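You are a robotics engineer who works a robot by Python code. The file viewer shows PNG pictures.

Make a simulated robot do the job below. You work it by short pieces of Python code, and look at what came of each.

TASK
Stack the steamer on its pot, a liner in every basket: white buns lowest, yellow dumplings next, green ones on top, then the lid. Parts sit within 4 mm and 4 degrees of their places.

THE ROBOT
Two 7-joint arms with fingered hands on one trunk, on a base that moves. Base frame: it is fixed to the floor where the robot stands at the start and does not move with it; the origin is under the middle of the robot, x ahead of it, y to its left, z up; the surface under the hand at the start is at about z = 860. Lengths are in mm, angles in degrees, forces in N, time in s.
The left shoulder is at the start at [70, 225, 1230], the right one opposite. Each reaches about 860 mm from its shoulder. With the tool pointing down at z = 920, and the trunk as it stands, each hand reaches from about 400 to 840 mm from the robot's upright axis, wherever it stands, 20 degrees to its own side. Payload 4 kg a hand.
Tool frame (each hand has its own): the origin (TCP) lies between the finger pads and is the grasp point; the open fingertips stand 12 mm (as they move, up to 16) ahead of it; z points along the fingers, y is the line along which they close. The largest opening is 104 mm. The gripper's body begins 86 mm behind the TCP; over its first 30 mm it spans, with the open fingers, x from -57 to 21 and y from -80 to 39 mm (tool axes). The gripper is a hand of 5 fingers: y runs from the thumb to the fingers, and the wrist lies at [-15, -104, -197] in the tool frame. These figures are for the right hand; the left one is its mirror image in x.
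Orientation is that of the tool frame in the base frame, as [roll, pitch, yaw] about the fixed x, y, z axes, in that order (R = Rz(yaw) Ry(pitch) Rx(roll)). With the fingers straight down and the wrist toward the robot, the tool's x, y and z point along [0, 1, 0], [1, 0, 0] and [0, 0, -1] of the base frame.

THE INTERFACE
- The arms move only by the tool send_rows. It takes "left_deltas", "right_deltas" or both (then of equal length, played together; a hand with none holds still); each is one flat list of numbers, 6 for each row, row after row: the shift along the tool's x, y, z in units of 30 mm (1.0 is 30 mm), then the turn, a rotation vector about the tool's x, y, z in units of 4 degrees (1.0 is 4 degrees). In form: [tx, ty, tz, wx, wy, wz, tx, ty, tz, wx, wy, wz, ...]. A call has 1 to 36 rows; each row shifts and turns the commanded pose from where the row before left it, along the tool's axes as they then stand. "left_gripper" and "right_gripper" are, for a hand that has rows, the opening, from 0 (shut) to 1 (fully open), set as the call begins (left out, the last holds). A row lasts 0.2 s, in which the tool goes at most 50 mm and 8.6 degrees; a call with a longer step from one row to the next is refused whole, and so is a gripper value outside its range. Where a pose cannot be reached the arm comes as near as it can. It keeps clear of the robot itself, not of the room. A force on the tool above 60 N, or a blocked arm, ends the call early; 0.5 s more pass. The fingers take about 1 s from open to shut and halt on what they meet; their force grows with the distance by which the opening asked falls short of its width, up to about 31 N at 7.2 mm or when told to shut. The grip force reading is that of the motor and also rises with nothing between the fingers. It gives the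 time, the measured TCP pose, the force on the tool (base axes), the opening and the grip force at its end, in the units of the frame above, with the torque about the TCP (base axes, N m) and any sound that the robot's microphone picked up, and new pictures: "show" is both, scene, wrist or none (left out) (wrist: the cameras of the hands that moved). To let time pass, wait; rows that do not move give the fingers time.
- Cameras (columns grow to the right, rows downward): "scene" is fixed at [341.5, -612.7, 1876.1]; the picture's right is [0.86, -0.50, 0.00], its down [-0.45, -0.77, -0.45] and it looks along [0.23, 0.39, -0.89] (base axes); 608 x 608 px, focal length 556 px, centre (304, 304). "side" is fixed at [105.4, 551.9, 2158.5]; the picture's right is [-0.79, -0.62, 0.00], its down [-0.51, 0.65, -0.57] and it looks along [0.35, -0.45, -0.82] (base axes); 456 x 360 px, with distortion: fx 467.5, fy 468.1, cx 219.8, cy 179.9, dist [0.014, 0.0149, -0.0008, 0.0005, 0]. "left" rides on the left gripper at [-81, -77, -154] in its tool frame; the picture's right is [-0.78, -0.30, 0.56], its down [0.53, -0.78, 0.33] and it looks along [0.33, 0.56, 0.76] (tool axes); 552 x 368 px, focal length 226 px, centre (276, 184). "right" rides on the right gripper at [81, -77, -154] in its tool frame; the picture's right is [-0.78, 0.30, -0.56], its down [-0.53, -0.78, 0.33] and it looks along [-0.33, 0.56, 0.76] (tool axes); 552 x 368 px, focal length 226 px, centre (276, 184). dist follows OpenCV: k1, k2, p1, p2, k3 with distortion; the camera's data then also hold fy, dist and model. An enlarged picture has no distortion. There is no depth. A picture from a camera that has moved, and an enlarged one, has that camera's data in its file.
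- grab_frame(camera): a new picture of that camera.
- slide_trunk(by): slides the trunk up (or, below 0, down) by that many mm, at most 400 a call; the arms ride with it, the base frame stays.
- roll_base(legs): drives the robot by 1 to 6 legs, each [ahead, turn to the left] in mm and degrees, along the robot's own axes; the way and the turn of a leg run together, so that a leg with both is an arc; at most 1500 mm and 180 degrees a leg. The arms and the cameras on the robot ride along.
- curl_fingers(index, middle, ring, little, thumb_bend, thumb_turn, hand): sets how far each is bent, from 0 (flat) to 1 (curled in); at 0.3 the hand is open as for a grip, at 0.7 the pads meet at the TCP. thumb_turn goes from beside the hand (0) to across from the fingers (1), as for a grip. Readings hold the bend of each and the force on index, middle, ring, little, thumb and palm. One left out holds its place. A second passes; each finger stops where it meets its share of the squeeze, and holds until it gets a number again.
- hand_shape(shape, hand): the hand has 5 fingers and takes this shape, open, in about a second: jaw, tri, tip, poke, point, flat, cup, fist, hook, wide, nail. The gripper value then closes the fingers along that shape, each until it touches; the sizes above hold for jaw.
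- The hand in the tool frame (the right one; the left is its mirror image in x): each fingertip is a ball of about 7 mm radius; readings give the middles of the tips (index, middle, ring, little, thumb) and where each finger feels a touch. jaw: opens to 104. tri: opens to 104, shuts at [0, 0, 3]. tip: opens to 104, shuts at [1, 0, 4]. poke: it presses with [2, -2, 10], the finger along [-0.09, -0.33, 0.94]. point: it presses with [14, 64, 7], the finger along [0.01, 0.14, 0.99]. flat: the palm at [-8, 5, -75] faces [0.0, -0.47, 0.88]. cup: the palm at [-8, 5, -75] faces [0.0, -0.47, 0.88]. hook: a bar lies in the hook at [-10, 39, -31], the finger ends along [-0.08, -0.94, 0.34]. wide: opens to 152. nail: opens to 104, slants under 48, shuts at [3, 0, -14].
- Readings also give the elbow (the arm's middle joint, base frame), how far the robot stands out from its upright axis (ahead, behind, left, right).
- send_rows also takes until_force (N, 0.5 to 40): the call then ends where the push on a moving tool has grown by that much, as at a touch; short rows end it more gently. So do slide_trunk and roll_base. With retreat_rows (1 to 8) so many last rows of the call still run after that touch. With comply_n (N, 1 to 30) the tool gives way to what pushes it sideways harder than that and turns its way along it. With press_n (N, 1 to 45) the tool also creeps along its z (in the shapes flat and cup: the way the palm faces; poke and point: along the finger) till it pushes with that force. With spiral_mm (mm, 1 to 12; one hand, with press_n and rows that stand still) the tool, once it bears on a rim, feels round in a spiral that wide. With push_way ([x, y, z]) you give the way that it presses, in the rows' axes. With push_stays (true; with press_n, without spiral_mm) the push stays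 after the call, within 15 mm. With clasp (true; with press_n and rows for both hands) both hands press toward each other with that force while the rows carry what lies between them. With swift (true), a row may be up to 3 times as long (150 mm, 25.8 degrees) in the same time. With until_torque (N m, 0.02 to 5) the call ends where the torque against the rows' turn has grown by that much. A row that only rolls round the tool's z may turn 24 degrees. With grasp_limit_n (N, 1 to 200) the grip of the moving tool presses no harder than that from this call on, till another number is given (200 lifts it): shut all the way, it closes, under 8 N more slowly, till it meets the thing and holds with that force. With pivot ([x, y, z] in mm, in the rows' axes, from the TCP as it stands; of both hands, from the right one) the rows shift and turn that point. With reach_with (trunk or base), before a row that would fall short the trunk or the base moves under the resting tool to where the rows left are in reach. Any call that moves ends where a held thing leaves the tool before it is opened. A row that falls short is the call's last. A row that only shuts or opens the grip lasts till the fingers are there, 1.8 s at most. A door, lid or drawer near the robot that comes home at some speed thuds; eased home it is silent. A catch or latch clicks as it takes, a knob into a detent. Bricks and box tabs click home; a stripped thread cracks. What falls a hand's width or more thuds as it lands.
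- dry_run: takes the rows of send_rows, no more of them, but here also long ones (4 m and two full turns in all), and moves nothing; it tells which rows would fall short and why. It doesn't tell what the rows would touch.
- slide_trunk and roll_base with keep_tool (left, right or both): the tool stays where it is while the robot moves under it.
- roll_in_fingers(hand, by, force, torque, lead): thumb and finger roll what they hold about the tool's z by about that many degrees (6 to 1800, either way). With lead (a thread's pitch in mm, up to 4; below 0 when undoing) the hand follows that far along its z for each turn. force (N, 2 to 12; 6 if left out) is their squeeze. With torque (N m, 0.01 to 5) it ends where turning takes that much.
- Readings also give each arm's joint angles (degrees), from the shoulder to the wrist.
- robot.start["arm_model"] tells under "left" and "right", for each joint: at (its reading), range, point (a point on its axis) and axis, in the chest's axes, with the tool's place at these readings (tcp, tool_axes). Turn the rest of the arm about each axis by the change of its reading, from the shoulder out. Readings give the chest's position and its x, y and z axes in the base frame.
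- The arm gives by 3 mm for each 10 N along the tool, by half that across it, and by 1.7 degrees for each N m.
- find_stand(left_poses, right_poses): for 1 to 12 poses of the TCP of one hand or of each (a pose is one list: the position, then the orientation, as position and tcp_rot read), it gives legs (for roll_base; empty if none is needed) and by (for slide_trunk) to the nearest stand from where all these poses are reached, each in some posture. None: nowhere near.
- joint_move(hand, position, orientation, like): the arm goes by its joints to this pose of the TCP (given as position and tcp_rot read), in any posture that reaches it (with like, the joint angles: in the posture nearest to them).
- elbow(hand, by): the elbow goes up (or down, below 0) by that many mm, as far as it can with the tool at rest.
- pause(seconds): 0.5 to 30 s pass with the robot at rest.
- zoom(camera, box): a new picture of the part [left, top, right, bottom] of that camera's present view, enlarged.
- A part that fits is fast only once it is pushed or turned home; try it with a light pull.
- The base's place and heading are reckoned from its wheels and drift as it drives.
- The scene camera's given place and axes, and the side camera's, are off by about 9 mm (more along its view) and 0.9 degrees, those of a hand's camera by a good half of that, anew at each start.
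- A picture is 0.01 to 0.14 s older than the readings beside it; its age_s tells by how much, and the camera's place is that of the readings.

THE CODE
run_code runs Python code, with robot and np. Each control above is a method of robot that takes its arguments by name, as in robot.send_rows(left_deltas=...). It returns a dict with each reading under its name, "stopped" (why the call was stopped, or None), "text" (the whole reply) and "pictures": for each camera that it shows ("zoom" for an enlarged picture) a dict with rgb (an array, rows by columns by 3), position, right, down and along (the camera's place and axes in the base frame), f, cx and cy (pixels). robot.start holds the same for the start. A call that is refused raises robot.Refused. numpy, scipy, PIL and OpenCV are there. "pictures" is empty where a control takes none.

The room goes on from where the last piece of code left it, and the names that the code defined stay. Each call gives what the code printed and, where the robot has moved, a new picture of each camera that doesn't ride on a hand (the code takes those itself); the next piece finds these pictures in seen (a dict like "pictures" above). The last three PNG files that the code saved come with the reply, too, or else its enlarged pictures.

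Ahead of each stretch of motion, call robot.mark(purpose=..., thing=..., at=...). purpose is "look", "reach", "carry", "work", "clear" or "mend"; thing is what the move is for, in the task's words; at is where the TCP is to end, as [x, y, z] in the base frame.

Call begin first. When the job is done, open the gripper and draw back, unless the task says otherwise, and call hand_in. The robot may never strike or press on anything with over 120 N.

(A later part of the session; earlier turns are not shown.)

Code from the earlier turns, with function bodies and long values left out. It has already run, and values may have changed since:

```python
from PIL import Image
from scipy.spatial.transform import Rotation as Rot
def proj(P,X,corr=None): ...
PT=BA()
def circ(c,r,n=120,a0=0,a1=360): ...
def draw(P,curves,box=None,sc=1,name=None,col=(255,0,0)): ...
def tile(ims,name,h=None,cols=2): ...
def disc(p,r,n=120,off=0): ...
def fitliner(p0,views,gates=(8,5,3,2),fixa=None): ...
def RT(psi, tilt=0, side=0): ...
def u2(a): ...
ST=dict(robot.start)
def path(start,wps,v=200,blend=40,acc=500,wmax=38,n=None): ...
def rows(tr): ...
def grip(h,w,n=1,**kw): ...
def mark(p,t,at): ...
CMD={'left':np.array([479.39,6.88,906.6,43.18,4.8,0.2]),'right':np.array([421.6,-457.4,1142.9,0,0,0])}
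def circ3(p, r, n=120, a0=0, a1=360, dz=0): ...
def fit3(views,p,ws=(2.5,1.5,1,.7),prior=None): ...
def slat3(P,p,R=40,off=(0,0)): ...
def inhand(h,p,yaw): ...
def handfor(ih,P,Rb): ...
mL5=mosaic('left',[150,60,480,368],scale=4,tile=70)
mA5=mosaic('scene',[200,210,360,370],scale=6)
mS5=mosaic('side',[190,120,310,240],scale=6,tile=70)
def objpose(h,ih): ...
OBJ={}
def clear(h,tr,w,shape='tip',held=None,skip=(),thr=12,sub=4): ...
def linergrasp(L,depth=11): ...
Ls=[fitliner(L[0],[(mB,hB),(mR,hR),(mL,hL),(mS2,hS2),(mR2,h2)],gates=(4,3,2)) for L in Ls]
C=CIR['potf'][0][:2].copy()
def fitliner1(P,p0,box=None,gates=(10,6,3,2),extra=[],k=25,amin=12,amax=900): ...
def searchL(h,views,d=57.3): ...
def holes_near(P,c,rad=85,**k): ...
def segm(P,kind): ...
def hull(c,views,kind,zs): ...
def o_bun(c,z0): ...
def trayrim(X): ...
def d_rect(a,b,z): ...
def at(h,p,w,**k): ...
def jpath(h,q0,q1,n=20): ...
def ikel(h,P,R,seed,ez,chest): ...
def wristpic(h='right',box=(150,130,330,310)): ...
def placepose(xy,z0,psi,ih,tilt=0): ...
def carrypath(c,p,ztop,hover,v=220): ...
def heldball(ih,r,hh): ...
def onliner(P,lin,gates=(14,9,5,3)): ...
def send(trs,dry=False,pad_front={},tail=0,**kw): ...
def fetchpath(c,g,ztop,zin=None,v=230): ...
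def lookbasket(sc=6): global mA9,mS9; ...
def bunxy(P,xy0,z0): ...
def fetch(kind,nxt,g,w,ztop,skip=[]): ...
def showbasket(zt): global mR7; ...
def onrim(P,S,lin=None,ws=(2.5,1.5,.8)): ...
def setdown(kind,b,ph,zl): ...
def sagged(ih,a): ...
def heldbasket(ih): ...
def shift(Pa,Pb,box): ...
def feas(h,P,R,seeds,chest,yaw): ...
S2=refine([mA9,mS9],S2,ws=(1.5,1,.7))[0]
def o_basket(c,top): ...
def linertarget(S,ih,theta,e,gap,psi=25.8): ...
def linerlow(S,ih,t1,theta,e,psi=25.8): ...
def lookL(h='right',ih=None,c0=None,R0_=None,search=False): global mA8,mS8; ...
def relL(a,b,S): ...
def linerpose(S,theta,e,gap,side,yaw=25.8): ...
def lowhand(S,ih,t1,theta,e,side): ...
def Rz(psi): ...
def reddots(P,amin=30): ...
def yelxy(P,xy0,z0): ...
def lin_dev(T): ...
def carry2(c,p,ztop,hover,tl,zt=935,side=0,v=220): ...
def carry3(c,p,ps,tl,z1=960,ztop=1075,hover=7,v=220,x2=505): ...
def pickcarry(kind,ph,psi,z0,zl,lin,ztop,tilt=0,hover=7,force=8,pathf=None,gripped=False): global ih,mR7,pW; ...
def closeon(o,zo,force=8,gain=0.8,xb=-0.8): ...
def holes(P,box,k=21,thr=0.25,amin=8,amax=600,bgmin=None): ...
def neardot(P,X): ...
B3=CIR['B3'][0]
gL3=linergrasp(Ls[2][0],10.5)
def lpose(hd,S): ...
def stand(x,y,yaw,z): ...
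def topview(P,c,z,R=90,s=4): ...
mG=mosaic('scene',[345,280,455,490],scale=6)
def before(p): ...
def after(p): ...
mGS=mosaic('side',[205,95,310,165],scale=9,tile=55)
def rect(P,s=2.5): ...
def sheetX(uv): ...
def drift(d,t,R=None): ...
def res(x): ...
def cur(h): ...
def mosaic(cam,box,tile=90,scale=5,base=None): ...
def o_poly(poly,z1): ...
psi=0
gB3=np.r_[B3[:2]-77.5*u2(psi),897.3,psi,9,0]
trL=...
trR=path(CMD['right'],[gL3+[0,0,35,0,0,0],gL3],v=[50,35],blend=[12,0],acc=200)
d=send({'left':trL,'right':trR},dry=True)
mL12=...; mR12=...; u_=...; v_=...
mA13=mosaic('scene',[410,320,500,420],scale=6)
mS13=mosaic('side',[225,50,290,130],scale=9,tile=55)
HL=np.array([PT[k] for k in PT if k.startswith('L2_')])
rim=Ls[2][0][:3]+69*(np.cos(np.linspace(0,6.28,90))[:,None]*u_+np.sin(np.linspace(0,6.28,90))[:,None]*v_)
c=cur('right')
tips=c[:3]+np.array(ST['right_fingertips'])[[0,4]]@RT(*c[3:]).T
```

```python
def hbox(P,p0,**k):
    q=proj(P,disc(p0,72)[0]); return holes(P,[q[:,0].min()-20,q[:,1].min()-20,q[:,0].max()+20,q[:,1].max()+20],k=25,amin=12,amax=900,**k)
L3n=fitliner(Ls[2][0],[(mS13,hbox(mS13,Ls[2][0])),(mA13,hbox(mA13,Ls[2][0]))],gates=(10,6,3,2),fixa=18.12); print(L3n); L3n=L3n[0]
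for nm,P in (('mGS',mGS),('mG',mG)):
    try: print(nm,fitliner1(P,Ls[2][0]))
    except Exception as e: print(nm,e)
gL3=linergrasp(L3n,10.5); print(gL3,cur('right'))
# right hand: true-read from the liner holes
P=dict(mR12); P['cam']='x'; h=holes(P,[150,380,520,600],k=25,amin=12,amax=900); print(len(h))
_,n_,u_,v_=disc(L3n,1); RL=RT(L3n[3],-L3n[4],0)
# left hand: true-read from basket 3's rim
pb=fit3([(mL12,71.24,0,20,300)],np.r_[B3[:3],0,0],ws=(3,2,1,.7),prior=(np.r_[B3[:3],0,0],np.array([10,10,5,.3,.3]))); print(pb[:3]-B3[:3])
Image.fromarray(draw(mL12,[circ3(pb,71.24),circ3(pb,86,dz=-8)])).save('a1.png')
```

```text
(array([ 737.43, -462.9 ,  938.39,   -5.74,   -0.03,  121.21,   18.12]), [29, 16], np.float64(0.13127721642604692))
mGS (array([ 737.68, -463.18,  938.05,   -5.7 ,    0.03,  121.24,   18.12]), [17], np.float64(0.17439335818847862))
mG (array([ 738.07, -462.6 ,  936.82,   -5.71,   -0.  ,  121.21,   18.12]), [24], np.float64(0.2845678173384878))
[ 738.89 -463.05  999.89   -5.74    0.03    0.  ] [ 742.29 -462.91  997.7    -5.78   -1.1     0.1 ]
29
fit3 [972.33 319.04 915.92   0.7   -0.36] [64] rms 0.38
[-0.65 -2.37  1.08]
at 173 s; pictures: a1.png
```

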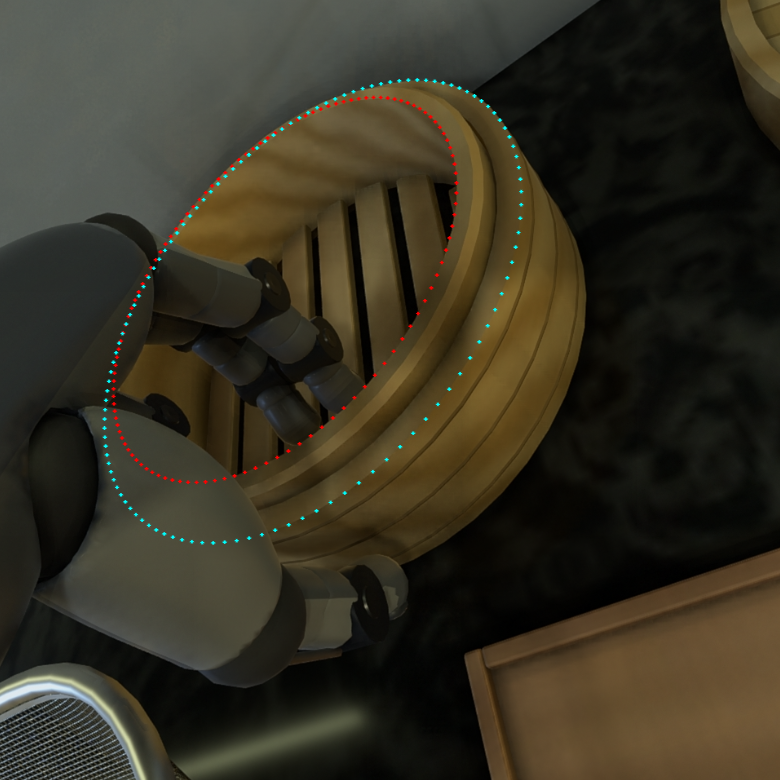

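```python
Ls3=L3n.copy()
t=CMD['left']+np.array([-1.3,0.3,1.2,0,0,0])
mark('reach','basket',t)
r=send({'left':np.array([CMD['left'],t,t,t,t])},left_gripper=0.,grasp_limit_n=200); print(r.get('left_touch'))
mL12=mosaic('left',[160,60,420,320],scale=3,tile=100)
pb=fit3([(mL12,71.24,0,20,300)],pb,ws=(3,2,1,.7),prior=(np.r_[pb[:3],0,0],np.array([10,10,5,.3,.3])))
mB3=mosaic('scene',[285,40,375,125],scale=6); mSB3=mosaic('side',[0,180,90,260],scale=6,tile=60)
pf3=fit3([(mB3,71.24,0,-150,100),(mSB3,71.24,0,-110,150)],np.r_[B3[:3],0,0]); print(slat3(mB3,pf3,R=22,off=(28,10)),slat3(mL12,pb,R=25,off=(25,10)))
print(inhand('left',pb,-9.75)[0],inhand('left',pf3,-9.75)[0])
tile([draw(mL12,[circ3(pb,71.24),circ3(pb,86,dz=-8)]),draw(mB3,[circ3(pf3,71.24)]),draw(mSB3,[circ3(pf3,71.24)])],'a1.png',cols=2)
```

```text
t 173.8 stopped None
  left [896.76 320.56 898.5   -0.19   9.1   -0.  ] F [0.3, 0.1, 0.5] T [0.03, -0.01, 0.02] w 9.9 gf 0.1 ff [0.5, 1.2, 0.0, 0.0, 0.4, 0.0]
     q [79.4, 54.4, -95.5, 63.2, 65.2, -32.8, 35.4] elb [471.5, 415.2, 1157.3] tips [[-9.3, 10.0, 4.9], [7.4, 11.2, 5.3], [24.8, -7.2, -55.6], [35.8, -8.0, -61.6], [0.4, -18.3, 3.7]]
  > left joints allow a turn about the tool's z of: [0.0, -90.0]
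   err left [ 2.58 -1.15  0.   -0.19  0.1  -0.  ] 4 rows
[[-10.3, 4.7, 4.0], [9.2, 4.7, 4.4], None, None, [-1.1, -10.6, 4.4]]
fit3 [972.56 318.91 915.91   0.64  -0.49] [67] rms 0.39
fit3 [973.07 321.37 915.01   0.01  -0.14] [110, 115] rms 0.16
170.25 170.0
[-1.41 77.61 -5.2 ] [ 1.05 77.96 -4.23]
at 174 s; pictures: scene, side, a1.png
```

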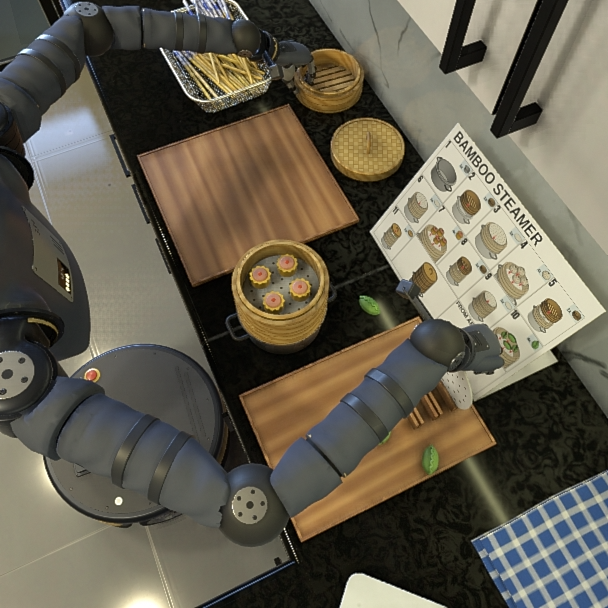

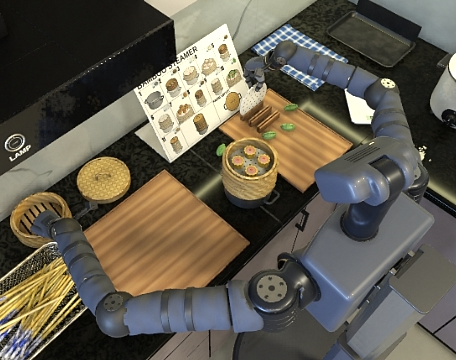

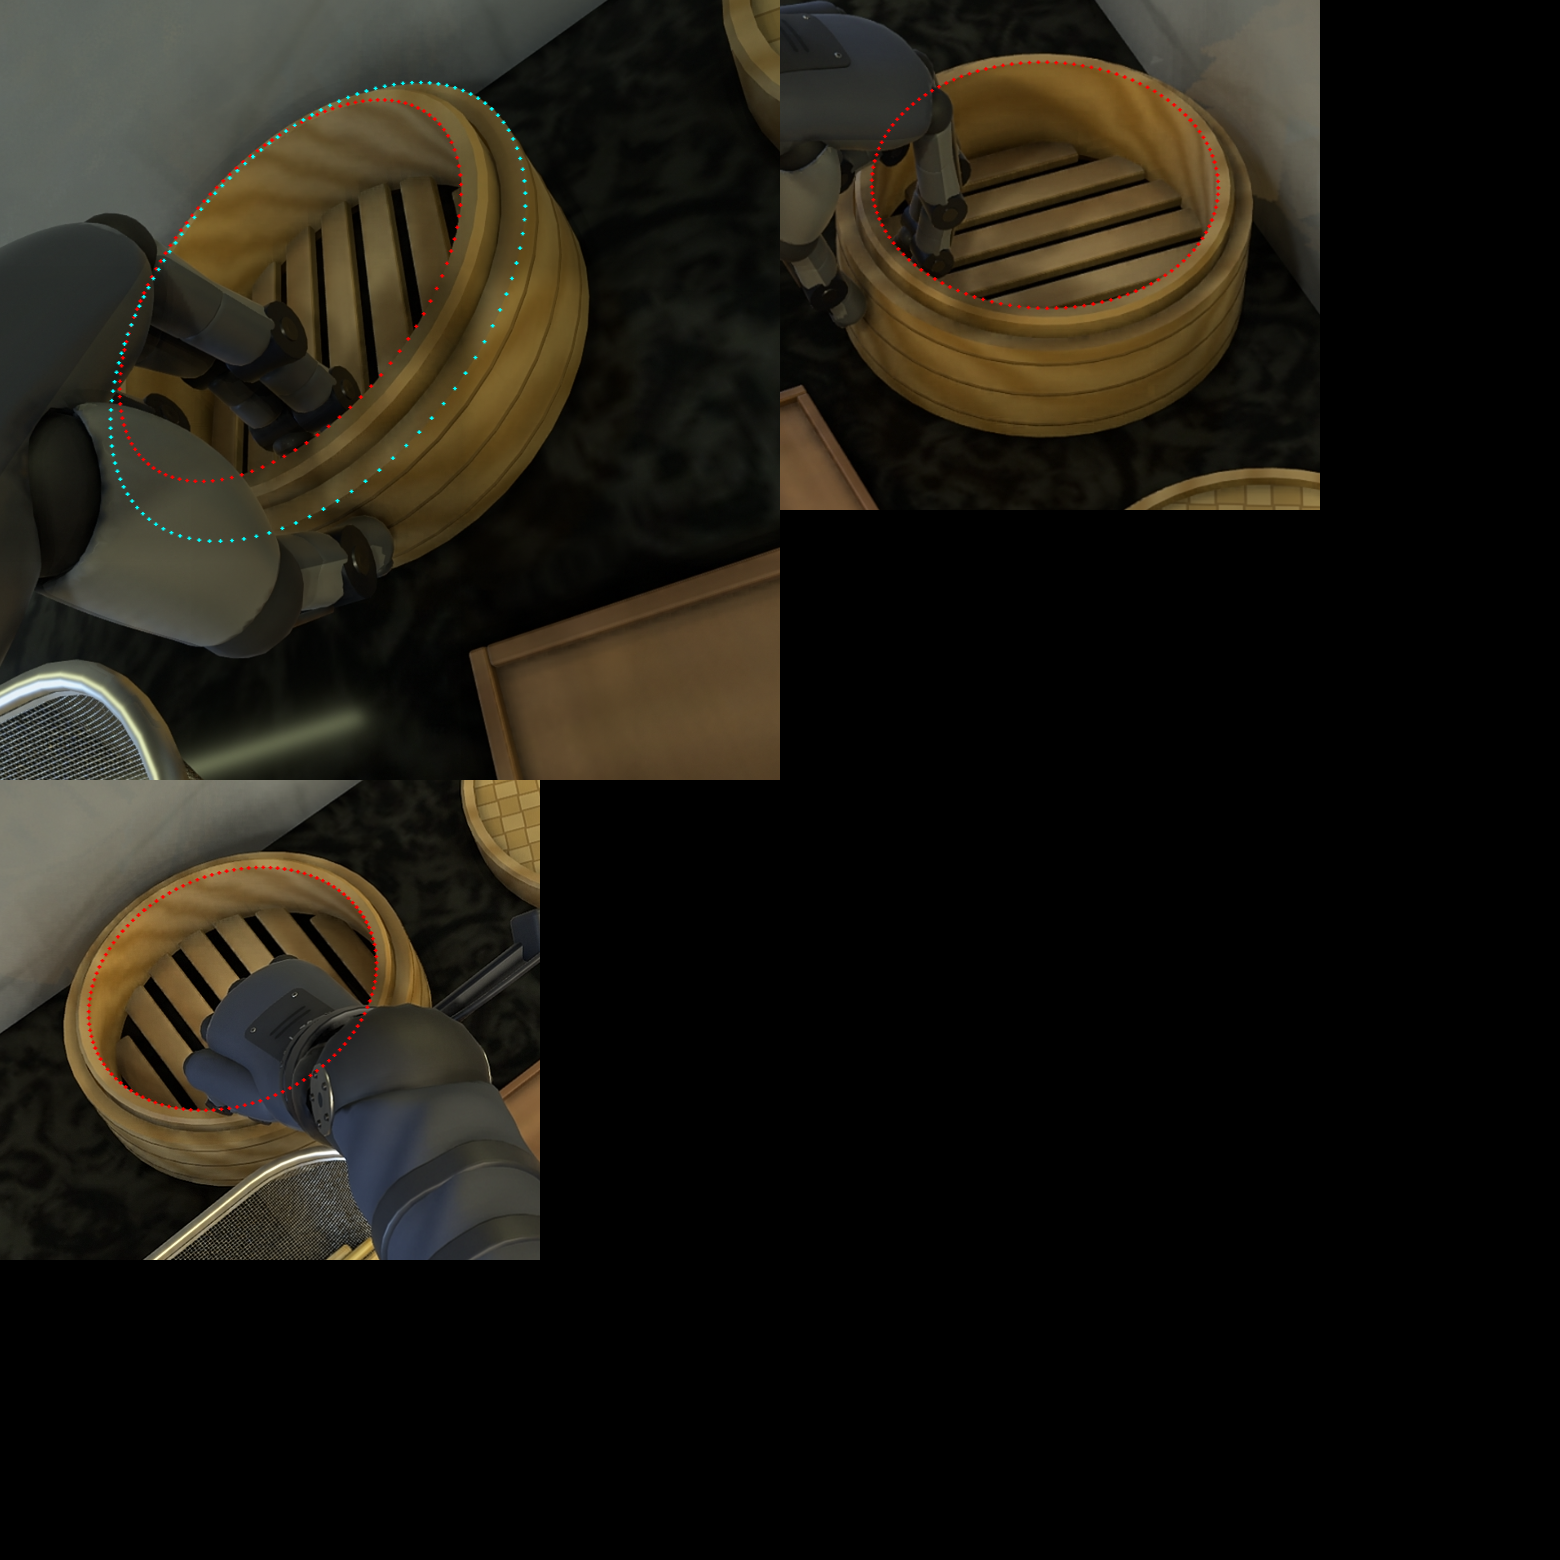

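```python
r=grip('left',0,n=1); print(r.get('left_touch'))
mL12=mosaic('left',[160,60,420,320],scale=3,tile=100)
pb=fit3([(mL12,71.24,0,20,300)],pb,ws=(3,2,1,.7),prior=(np.r_[pb[:3],0,0],np.array([10,10,5,.3,.3])))
mB3=mosaic('scene',[285,40,375,125],scale=6); mSB3=mosaic('side',[0,180,90,260],scale=6,tile=60)
pf3=fit3([(mB3,71.24,0,-150,100),(mSB3,71.24,0,-110,150)],pf3); ya=slat3(mB3,pf3,R=22,off=(28,10))-180; print(ya)
ih3=inhand('left',np.r_[pb[:3],pf3[3:]],ya); print(ih3[0])
ih3s=sagged(ih3,1.2)
TG=np.r_[0.5*(S2[:2]+C[:2]),S2[2]+46]; YAW3=-3.6
hov=handfor(ih3s,TG+[0,0,14],Rz(YAW3)); print(TG,hov)
c=CMD['left']
tr=path(c,[c+[0,-3,62,0,0,0],np.r_[720,60,1105,3,10,0],hov+[0,0,30,0,0,0],hov],v=[120,230,200,45],blend=[35,90,22,0],acc=330)
OBJ.pop('B3',None)
clear('left',tr,8,shape='tri',held=heldbasket(ih3s),thr=25,skip=['table'])
send({'left':np.vstack([tr,hov-[0,0,15,0,0,0]])},dry=True); print(np.round(tr[::2]))
```

```text
t 174.5 stopped None
  left [896.16 321.86 898.6   -0.19   9.    -0.  ] F [-0.5, -0.2, 0.2] T [0.01, 0.1, 0.01] w 5.3 gf 31.0 ff [21.2, 14.1, 0.1, 0.1, 31.2, 0.1]
     q [79.4, 54.4, -95.5, 63.2, 65.3, -32.9, 35.4] elb [474.1, 417.0, 1155.8] tips [[-9.8, 6.7, 4.4], [8.2, 7.8, 4.0], [25.3, -7.5, -59.6], [35.4, -7.5, -65.0], [-2.4, -15.4, 2.6]]
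  > left joints allow a turn about the tool's z of: [0.0, -90.0]
[[-12.0, 3.0, 3.2], [8.4, 4.2, 3.3], None, None, [-3.2, -10.8, 2.5]]
fit3 [970.84 319.15 916.16   0.7   -0.3 ] [65] rms 0.34
fit3 [971.84 321.47 915.08  -0.    -0.12] [107, 112] rms 0.15
-7.75
[-2.47 76.51 -5.67]
[ 551.51 -186.17 1076.83] [ 476.72 -188.87 1073.47    3.96   10.08    0.  ]
clear left : wall~held 24.5@2.0/22; chop~little 15.9@0.0/22; S2~held 7.8@22.0/22
23 rows: every row is in reach
[[ 894.  322.  898.    0.    9.    0.]
 [ 894.  320.  924.    0.    9.    0.]
 [ 875.  290.  976.    0.    9.    0.]
 [ 829.  221. 1015.    1.    9.    0.]
 [ 782.  153. 1053.    2.   10.    0.]
 [ 734.   84. 1088.    3.   10.    0.]
 [ 681.   21. 1103.    3.   10.    0.]
 [ 625.  -37. 1104.    3.   10.    0.]
 [ 570.  -94. 1104.    4.   10.    0.]
 [ 514. -151. 1104.    4.   10.    0.]
 [ 478. -188. 1091.    4.   10.    0.]
 [ 477. -189. 1073.    4.   10.    0.]]
at 174 s; pictures: scene, side, 1552_zoom.png, 1553_zoom.png, 1554_zoom.png
```

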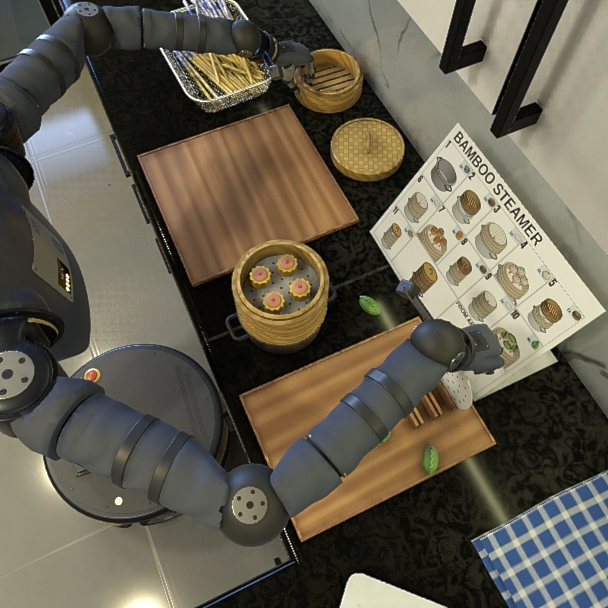

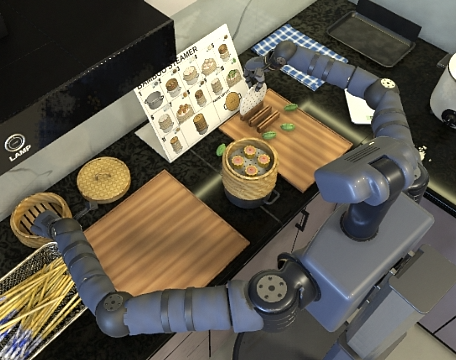

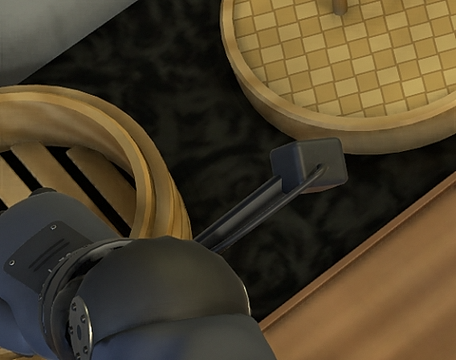

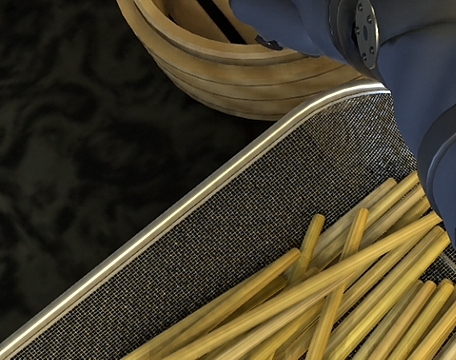

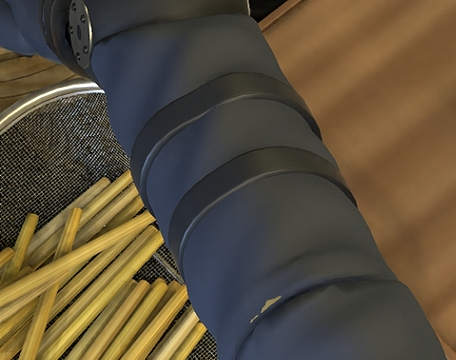

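```python
mark('carry','basket',hov-[0,0,14,0,0,0])
r=send({'left':tr},tail=1); print(r.get('left_touch'))
def look3(p,zoomL=True):
    global mA5,mS5,mL5
    mA5=mosaic('scene',[205,185,355,355],scale=6); mS5=mosaic('side',[195,105,305,225],scale=7,tile=70); mL5=mosaic('left',[160,60,420,320],scale=3,tile=100)
    tile([draw(mA5,[circ3(p,71.24),circ3(p,86,dz=-54),circ(S2,77,90)],sc=.9),draw(mS5,[circ3(p,71.24),circ3(p,86,dz=-54)],sc=.9),draw(mL5,[circ3(p,71.24),circ3(p,86,dz=-8)],sc=.8)],'a1.png',cols=2)
p=objpose('left',ih3s); print(p); look3(p)
```

```text
t 179.3 stopped None
  left [ 477.8  -190.42 1070.4     3.78    9.9     0.2 ] F [0.5, -0.6, -1.9] T [0.01, 0.08, -0.01] w 4.7 gf 31.3 ff [12.1, 17.7, 0.0, 0.0, 29.4, 0.0]
     q [114.2, -10.5, -95.2, 109.3, 74.6, -104.9, 130.3] elb [503.3, 66.0, 1328.4] tips [[-8.5, 7.5, 4.2], [7.7, 9.5, 4.2], [25.3, -5.1, -65.6], [36.9, -6.5, -70.5], [2.7, -14.2, 1.8]]
  > left joints allow a turn about the tool's z of: [240.0, -30.0]
   err left [ 1.07 -1.54 -3.07 -0.18 -0.18  0.2 ] 23 rows
[[-8.8, 3.7, 3.2], [9.4, 5.7, 3.4], None, None, [2.0, -9.8, 2.8]]
[ 552.65 -187.96 1087.51    0.18    0.19]
at 179 s; pictures: scene, side, a1.png
```

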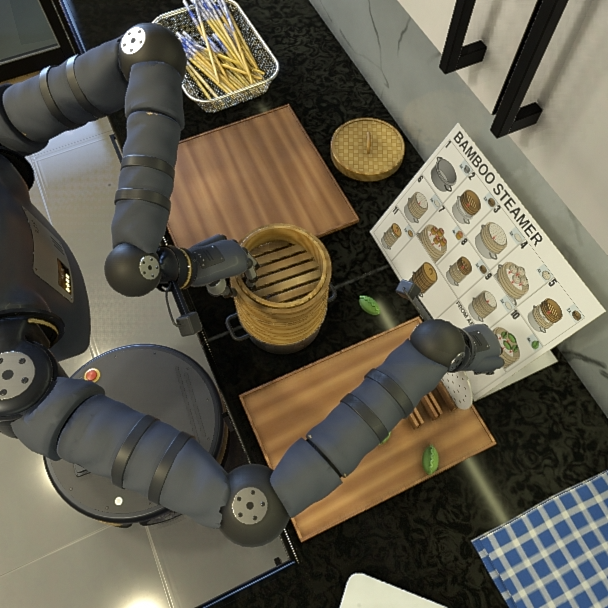

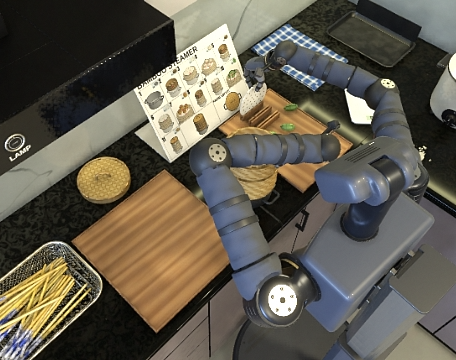

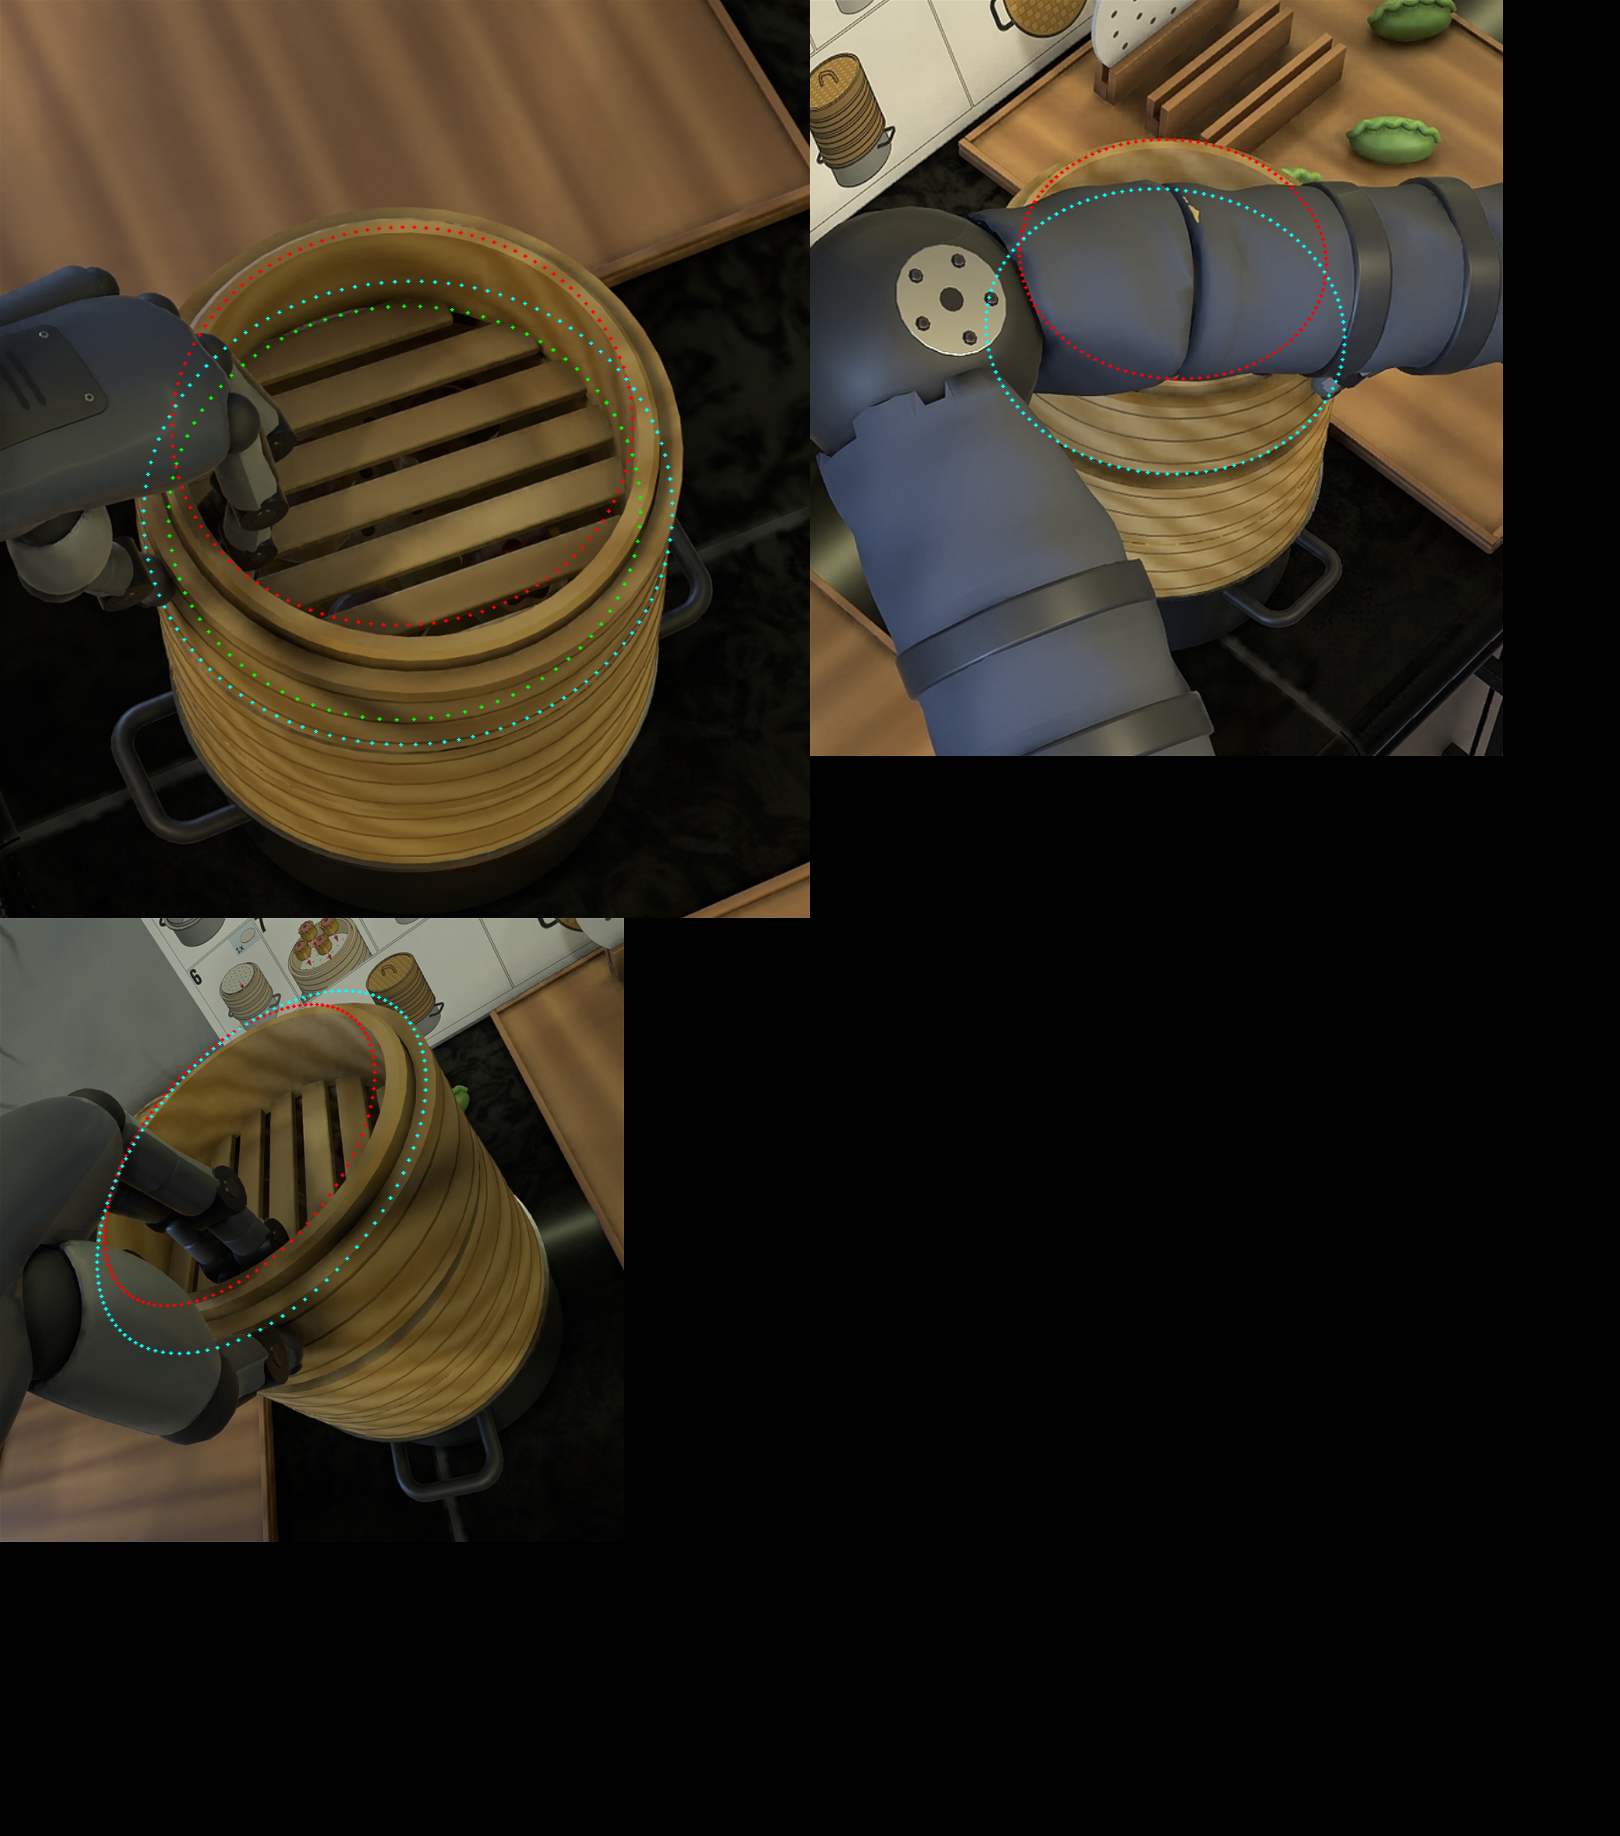

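```python
def fitheld(p):
    pa=fit3([(mA5,71.24,0,-170,140)],p,ws=(5,3,1.5,.8),prior=(p,np.array([10,10,4,3,3])))
    pl_=fit3([(mL5,71.24,0,-150,100)],pa,ws=(4,2.5,1.5,.8),prior=(pa,np.array([10,10,10,3,3])))
    pj=fit3([(mA5,71.24,0,-170,140),(mL5,71.24,0,-150,100),(mS5,71.24,0,-80,-15)],0.5*(pa+pl_),ws=(2,1.2,.7))
    pk=fit3([(mA5,71.24,0,-170,140),(mS5,71.24,0,-80,-15),(mS5,85.6,-54,100,170)],pj,ws=(1.5,1,.7))
    print('slats',slat3(mA5,pj,R=32,off=(15,10))-180)
    tile([draw(mA5,[circ3(pj,71.24),circ3(pj,86,dz=-54),circ(S2,77,90)],[100,180,800,900],sc=1),draw(mS5,[circ3(pj,71.24),circ3(pj,86,dz=-54),circ(S2-[0,0,8,0],86,90)],[180,100,630,650],sc=1.3),draw(mL5,[circ3(pj,71.24),circ3(pj,86,dz=-54),circ(S2-[0,0,8,0],86,90)],[100,50,720,700],sc=1.1)],'a1.png',cols=3)
    return pj,pk
pj,pk=fitheld(p+[-1,-3,-2,0,0])
```

```text
fit3 [ 553.96 -190.2  1084.26    3.51    2.96] [106] rms 0.22
fit3 [ 550.67 -191.07 1087.7     1.54    2.2 ] [87] rms 0.51
fit3 [ 553.15 -191.31 1086.85    2.67    2.32] [110, 73, 35] rms 0.42
fit3 [ 553.39 -192.28 1088.27    2.87    2.56] [100, 100, 108] rms 0.40
slats -7.75
at 179 s; pictures: none, as the robot has not moved
```

```python
def show3(pj):
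    tile([draw(mA5,[circ3(pj,71.24),circ3(pj,85.6,dz=-8),circ3(pj,85.6,dz=-54)],[100,180,800,900],sc=1.2),draw(mS5,[circ3(pj,71.24),circ3(pj,85.6,dz=-54),circ(S2-[0,0,8,0],85.6,90)],[180,100,630,650],sc=1.5),draw(mL5,[circ3(pj,71.24),circ3(pj,85.6,dz=-54),circ(S2-[0,0,8,0],85.6,90)],[100,50,720,700],sc=1.3)],'a1.png',cols=2)
show3(pj)
for q in (pj,pk):
    B=circ3(q,82,dz=-54); print('bottom centre',B.mean(0)-np.r_[S2[:3]],'low',B[:,2].min()-S2[2],'high',B[:,2].max()-S2[2])
```

```text
bottom centre [-0.12 -2.34  2.1 ] low -2.934221006559028 high 7.19523256778848
bottom centre [-0.12 -3.13  3.54] low -1.9287787380562804 high 9.06620969053688
at 179 s; pictures: a1.png
```

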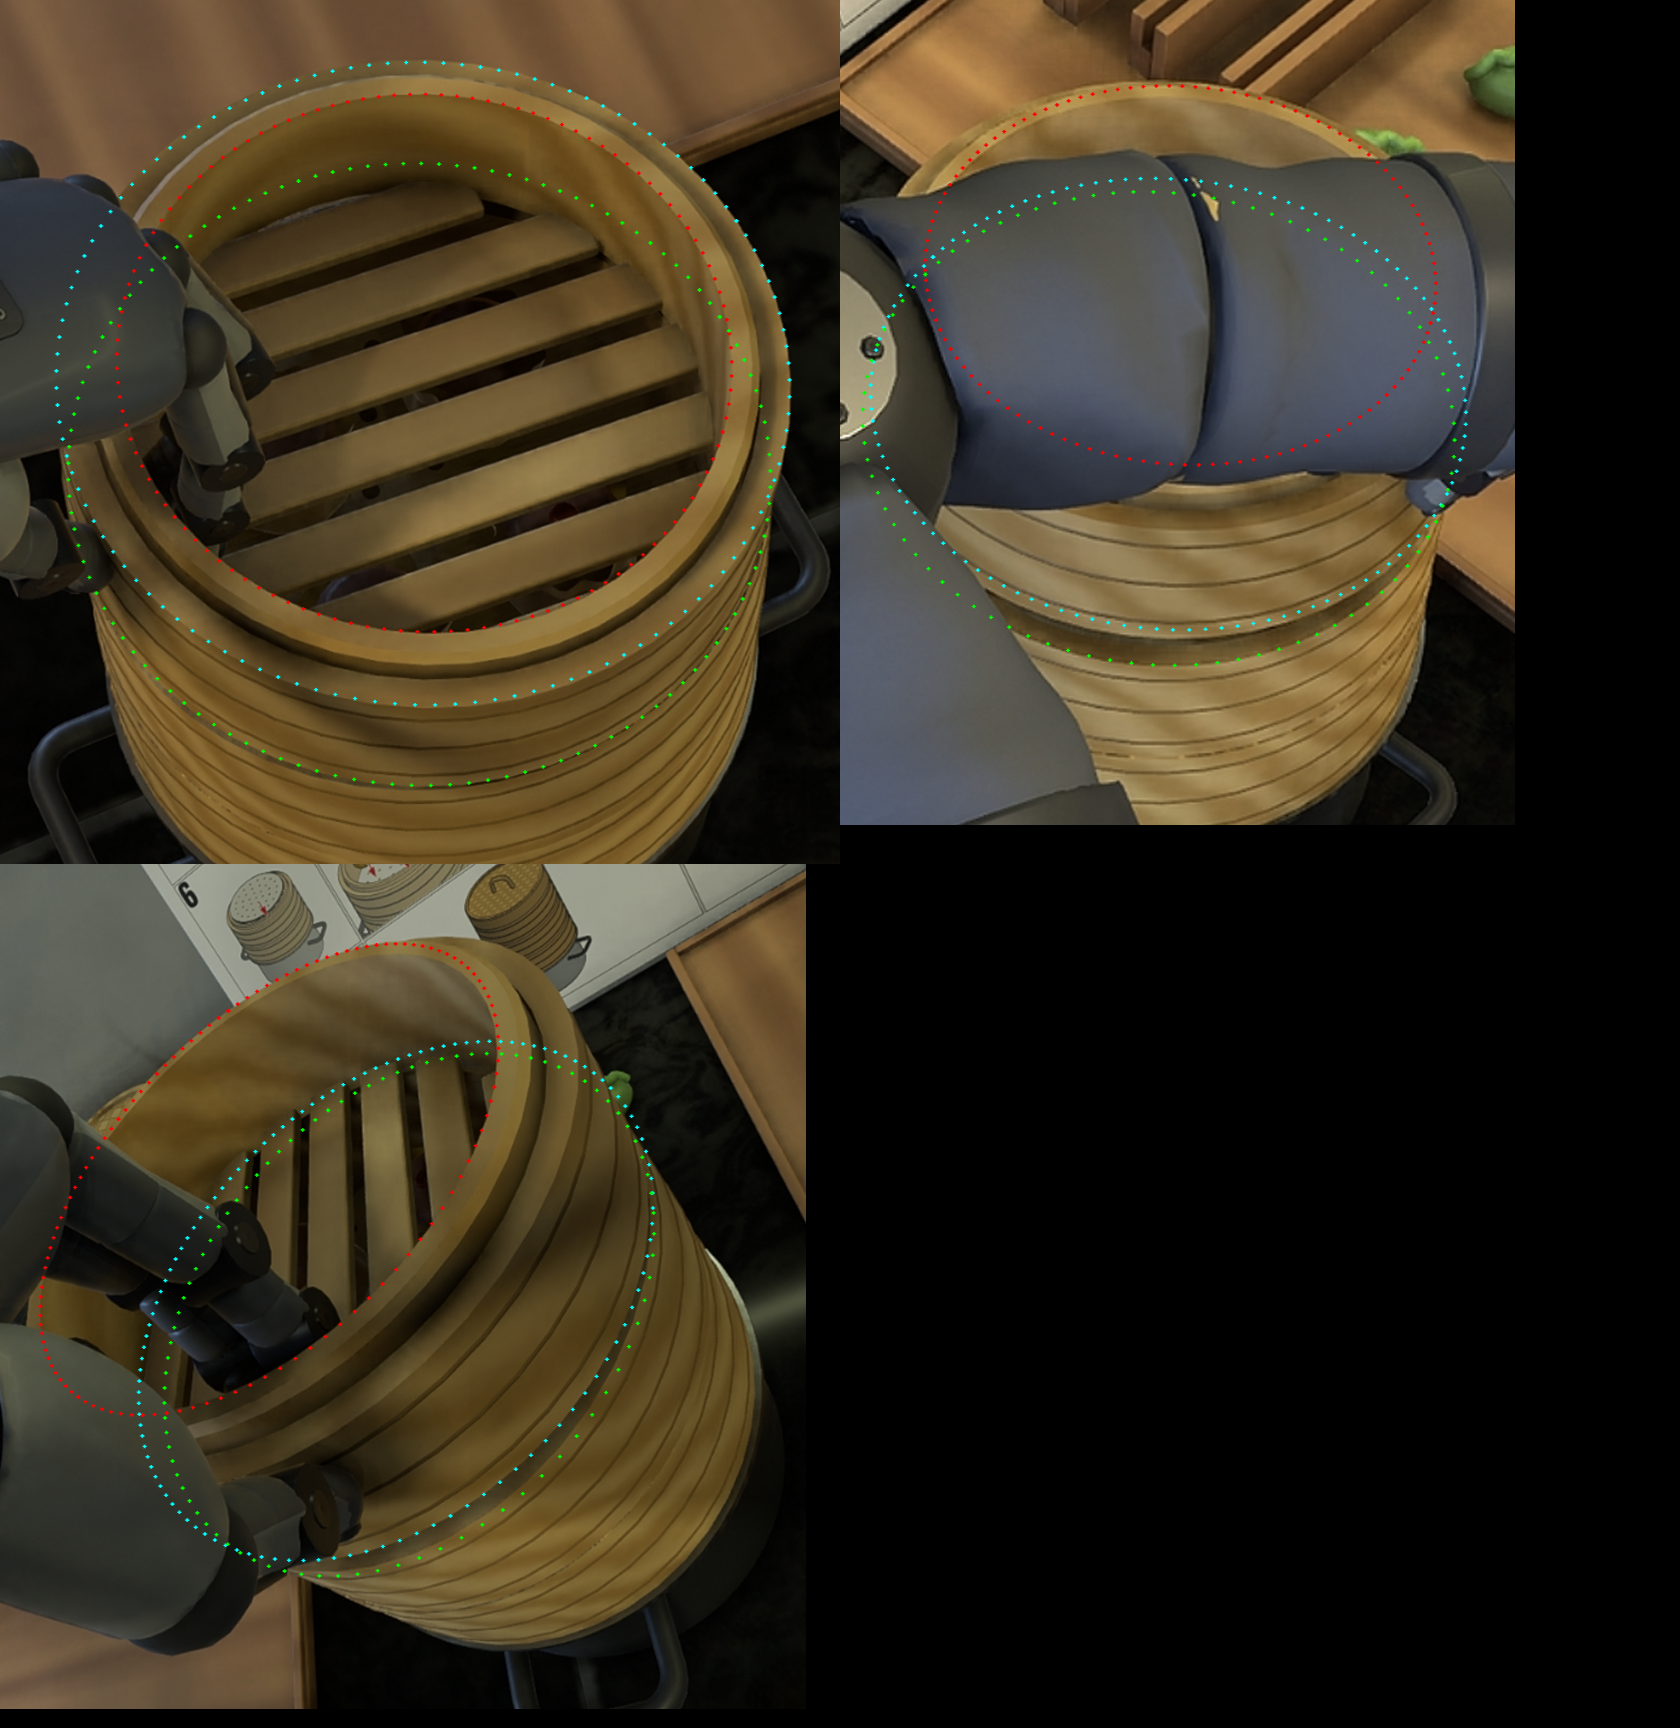

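```python
pm=np.array([553.2,-191.5,1087.3,2.8,2.45]); ih3b=inhand('left',pm,-7.75); print(ih3b[0])
e=cur('left')-CMD['left']
def Rb_(rx,ry,yaw): return Rot.from_rotvec(np.radians([rx,ry,0])).as_matrix()@Rz(yaw)
Rh_=Rb_(1.0,0.8,YAW3); bc=np.r_[S2[:2]+[-0.1,0.4],S2[2]+0.5]
w1=handfor(ih3b,bc+54*Rh_[:,2],Rh_)-0.5*e
w2=handfor(ih3b,np.r_[S2[:2]+[-0.1,0.4],S2[2]+46-0.3],Rz(YAW3))-0.4*e
print(CMD['left'],w1,w2,sep='\n')
tr=path(CMD['left'],[w1,w2],v=[25,20],blend=2,acc=100)
d=send({'left':tr},dry=True)
if 'every row' in d['text']:
    r=send({'left':tr},tail=1,until_force=6); print(r.get('left_touch'))
    p=objpose('left',ih3b); print(p); look3(p); pj,pk=fitheld(p); show3(pj)
```

```text
[-6.04 76.95 -3.75]
[ 476.72 -188.87 1073.47    3.96   10.08    0.  ]
[ 477.19 -191.1  1067.66    8.37   11.59   -1.79]
[ 476.81 -190.66 1057.61    8.58   12.22   -2.9 ]
9 rows: every row is in reach
t 182.0 stopped stopped in row 10 (left hand): the force on the tool changed by as much as was asked; the commanded pose now lies on the row's line, as far along as the tool got
  left [ 476.6  -191.21 1061.1     8.21   12.39   -2.76] F [-0.8, 1.0, 0.5] T [0.01, 0.1, -0.07] w 4.6 gf 31.1 ff [12.9, 17.6, 0.0, 0.0, 31.1, 0.0]
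     q [113.3, -12.6, -97.0, 109.8, 73.0, -106.8, 137.7] elb [500.1, 57.7, 1319.2] tips [[-8.5, 7.5, 4.2], [8.3, 8.2, 5.0], [25.3, -5.1, -65.6], [36.9, -6.5, -70.5], [0.7, -14.3, 1.8]]
  > left joints allow a turn about the tool's z of: [250.0, -30.0]
  > stopped in row 10 (left hand): the force on the tool changed by as much as was asked; the commanded pose now lies on the row's line, as far along as the tool got
   err left [-0.22 -0.56  3.49 -0.37  0.17  0.13] 10 rows
[[-10.5, 3.5, 3.4], [8.9, 4.9, 2.9], None, None, [0.2, -11.4, 3.0]]
[ 550.97 -186.4  1081.55    0.09   -0.23]
fit3 [ 550.89 -182.64 1077.5    -0.09   -0.05] [114] rms 0.15
fit3 [ 556.6  -183.06 1073.94   -1.01   -2.01] [87] rms 0.45
fit3 [ 551.22 -182.36 1076.45   -0.31   -0.21] [115, 97, 120] rms 0.24
fit3 [ 550.92 -182.06 1076.55   -0.36   -0.66] [113, 120, 91] rms 0.23
slats -1.0
at 182 s; pictures: scene, side, a1.png
```

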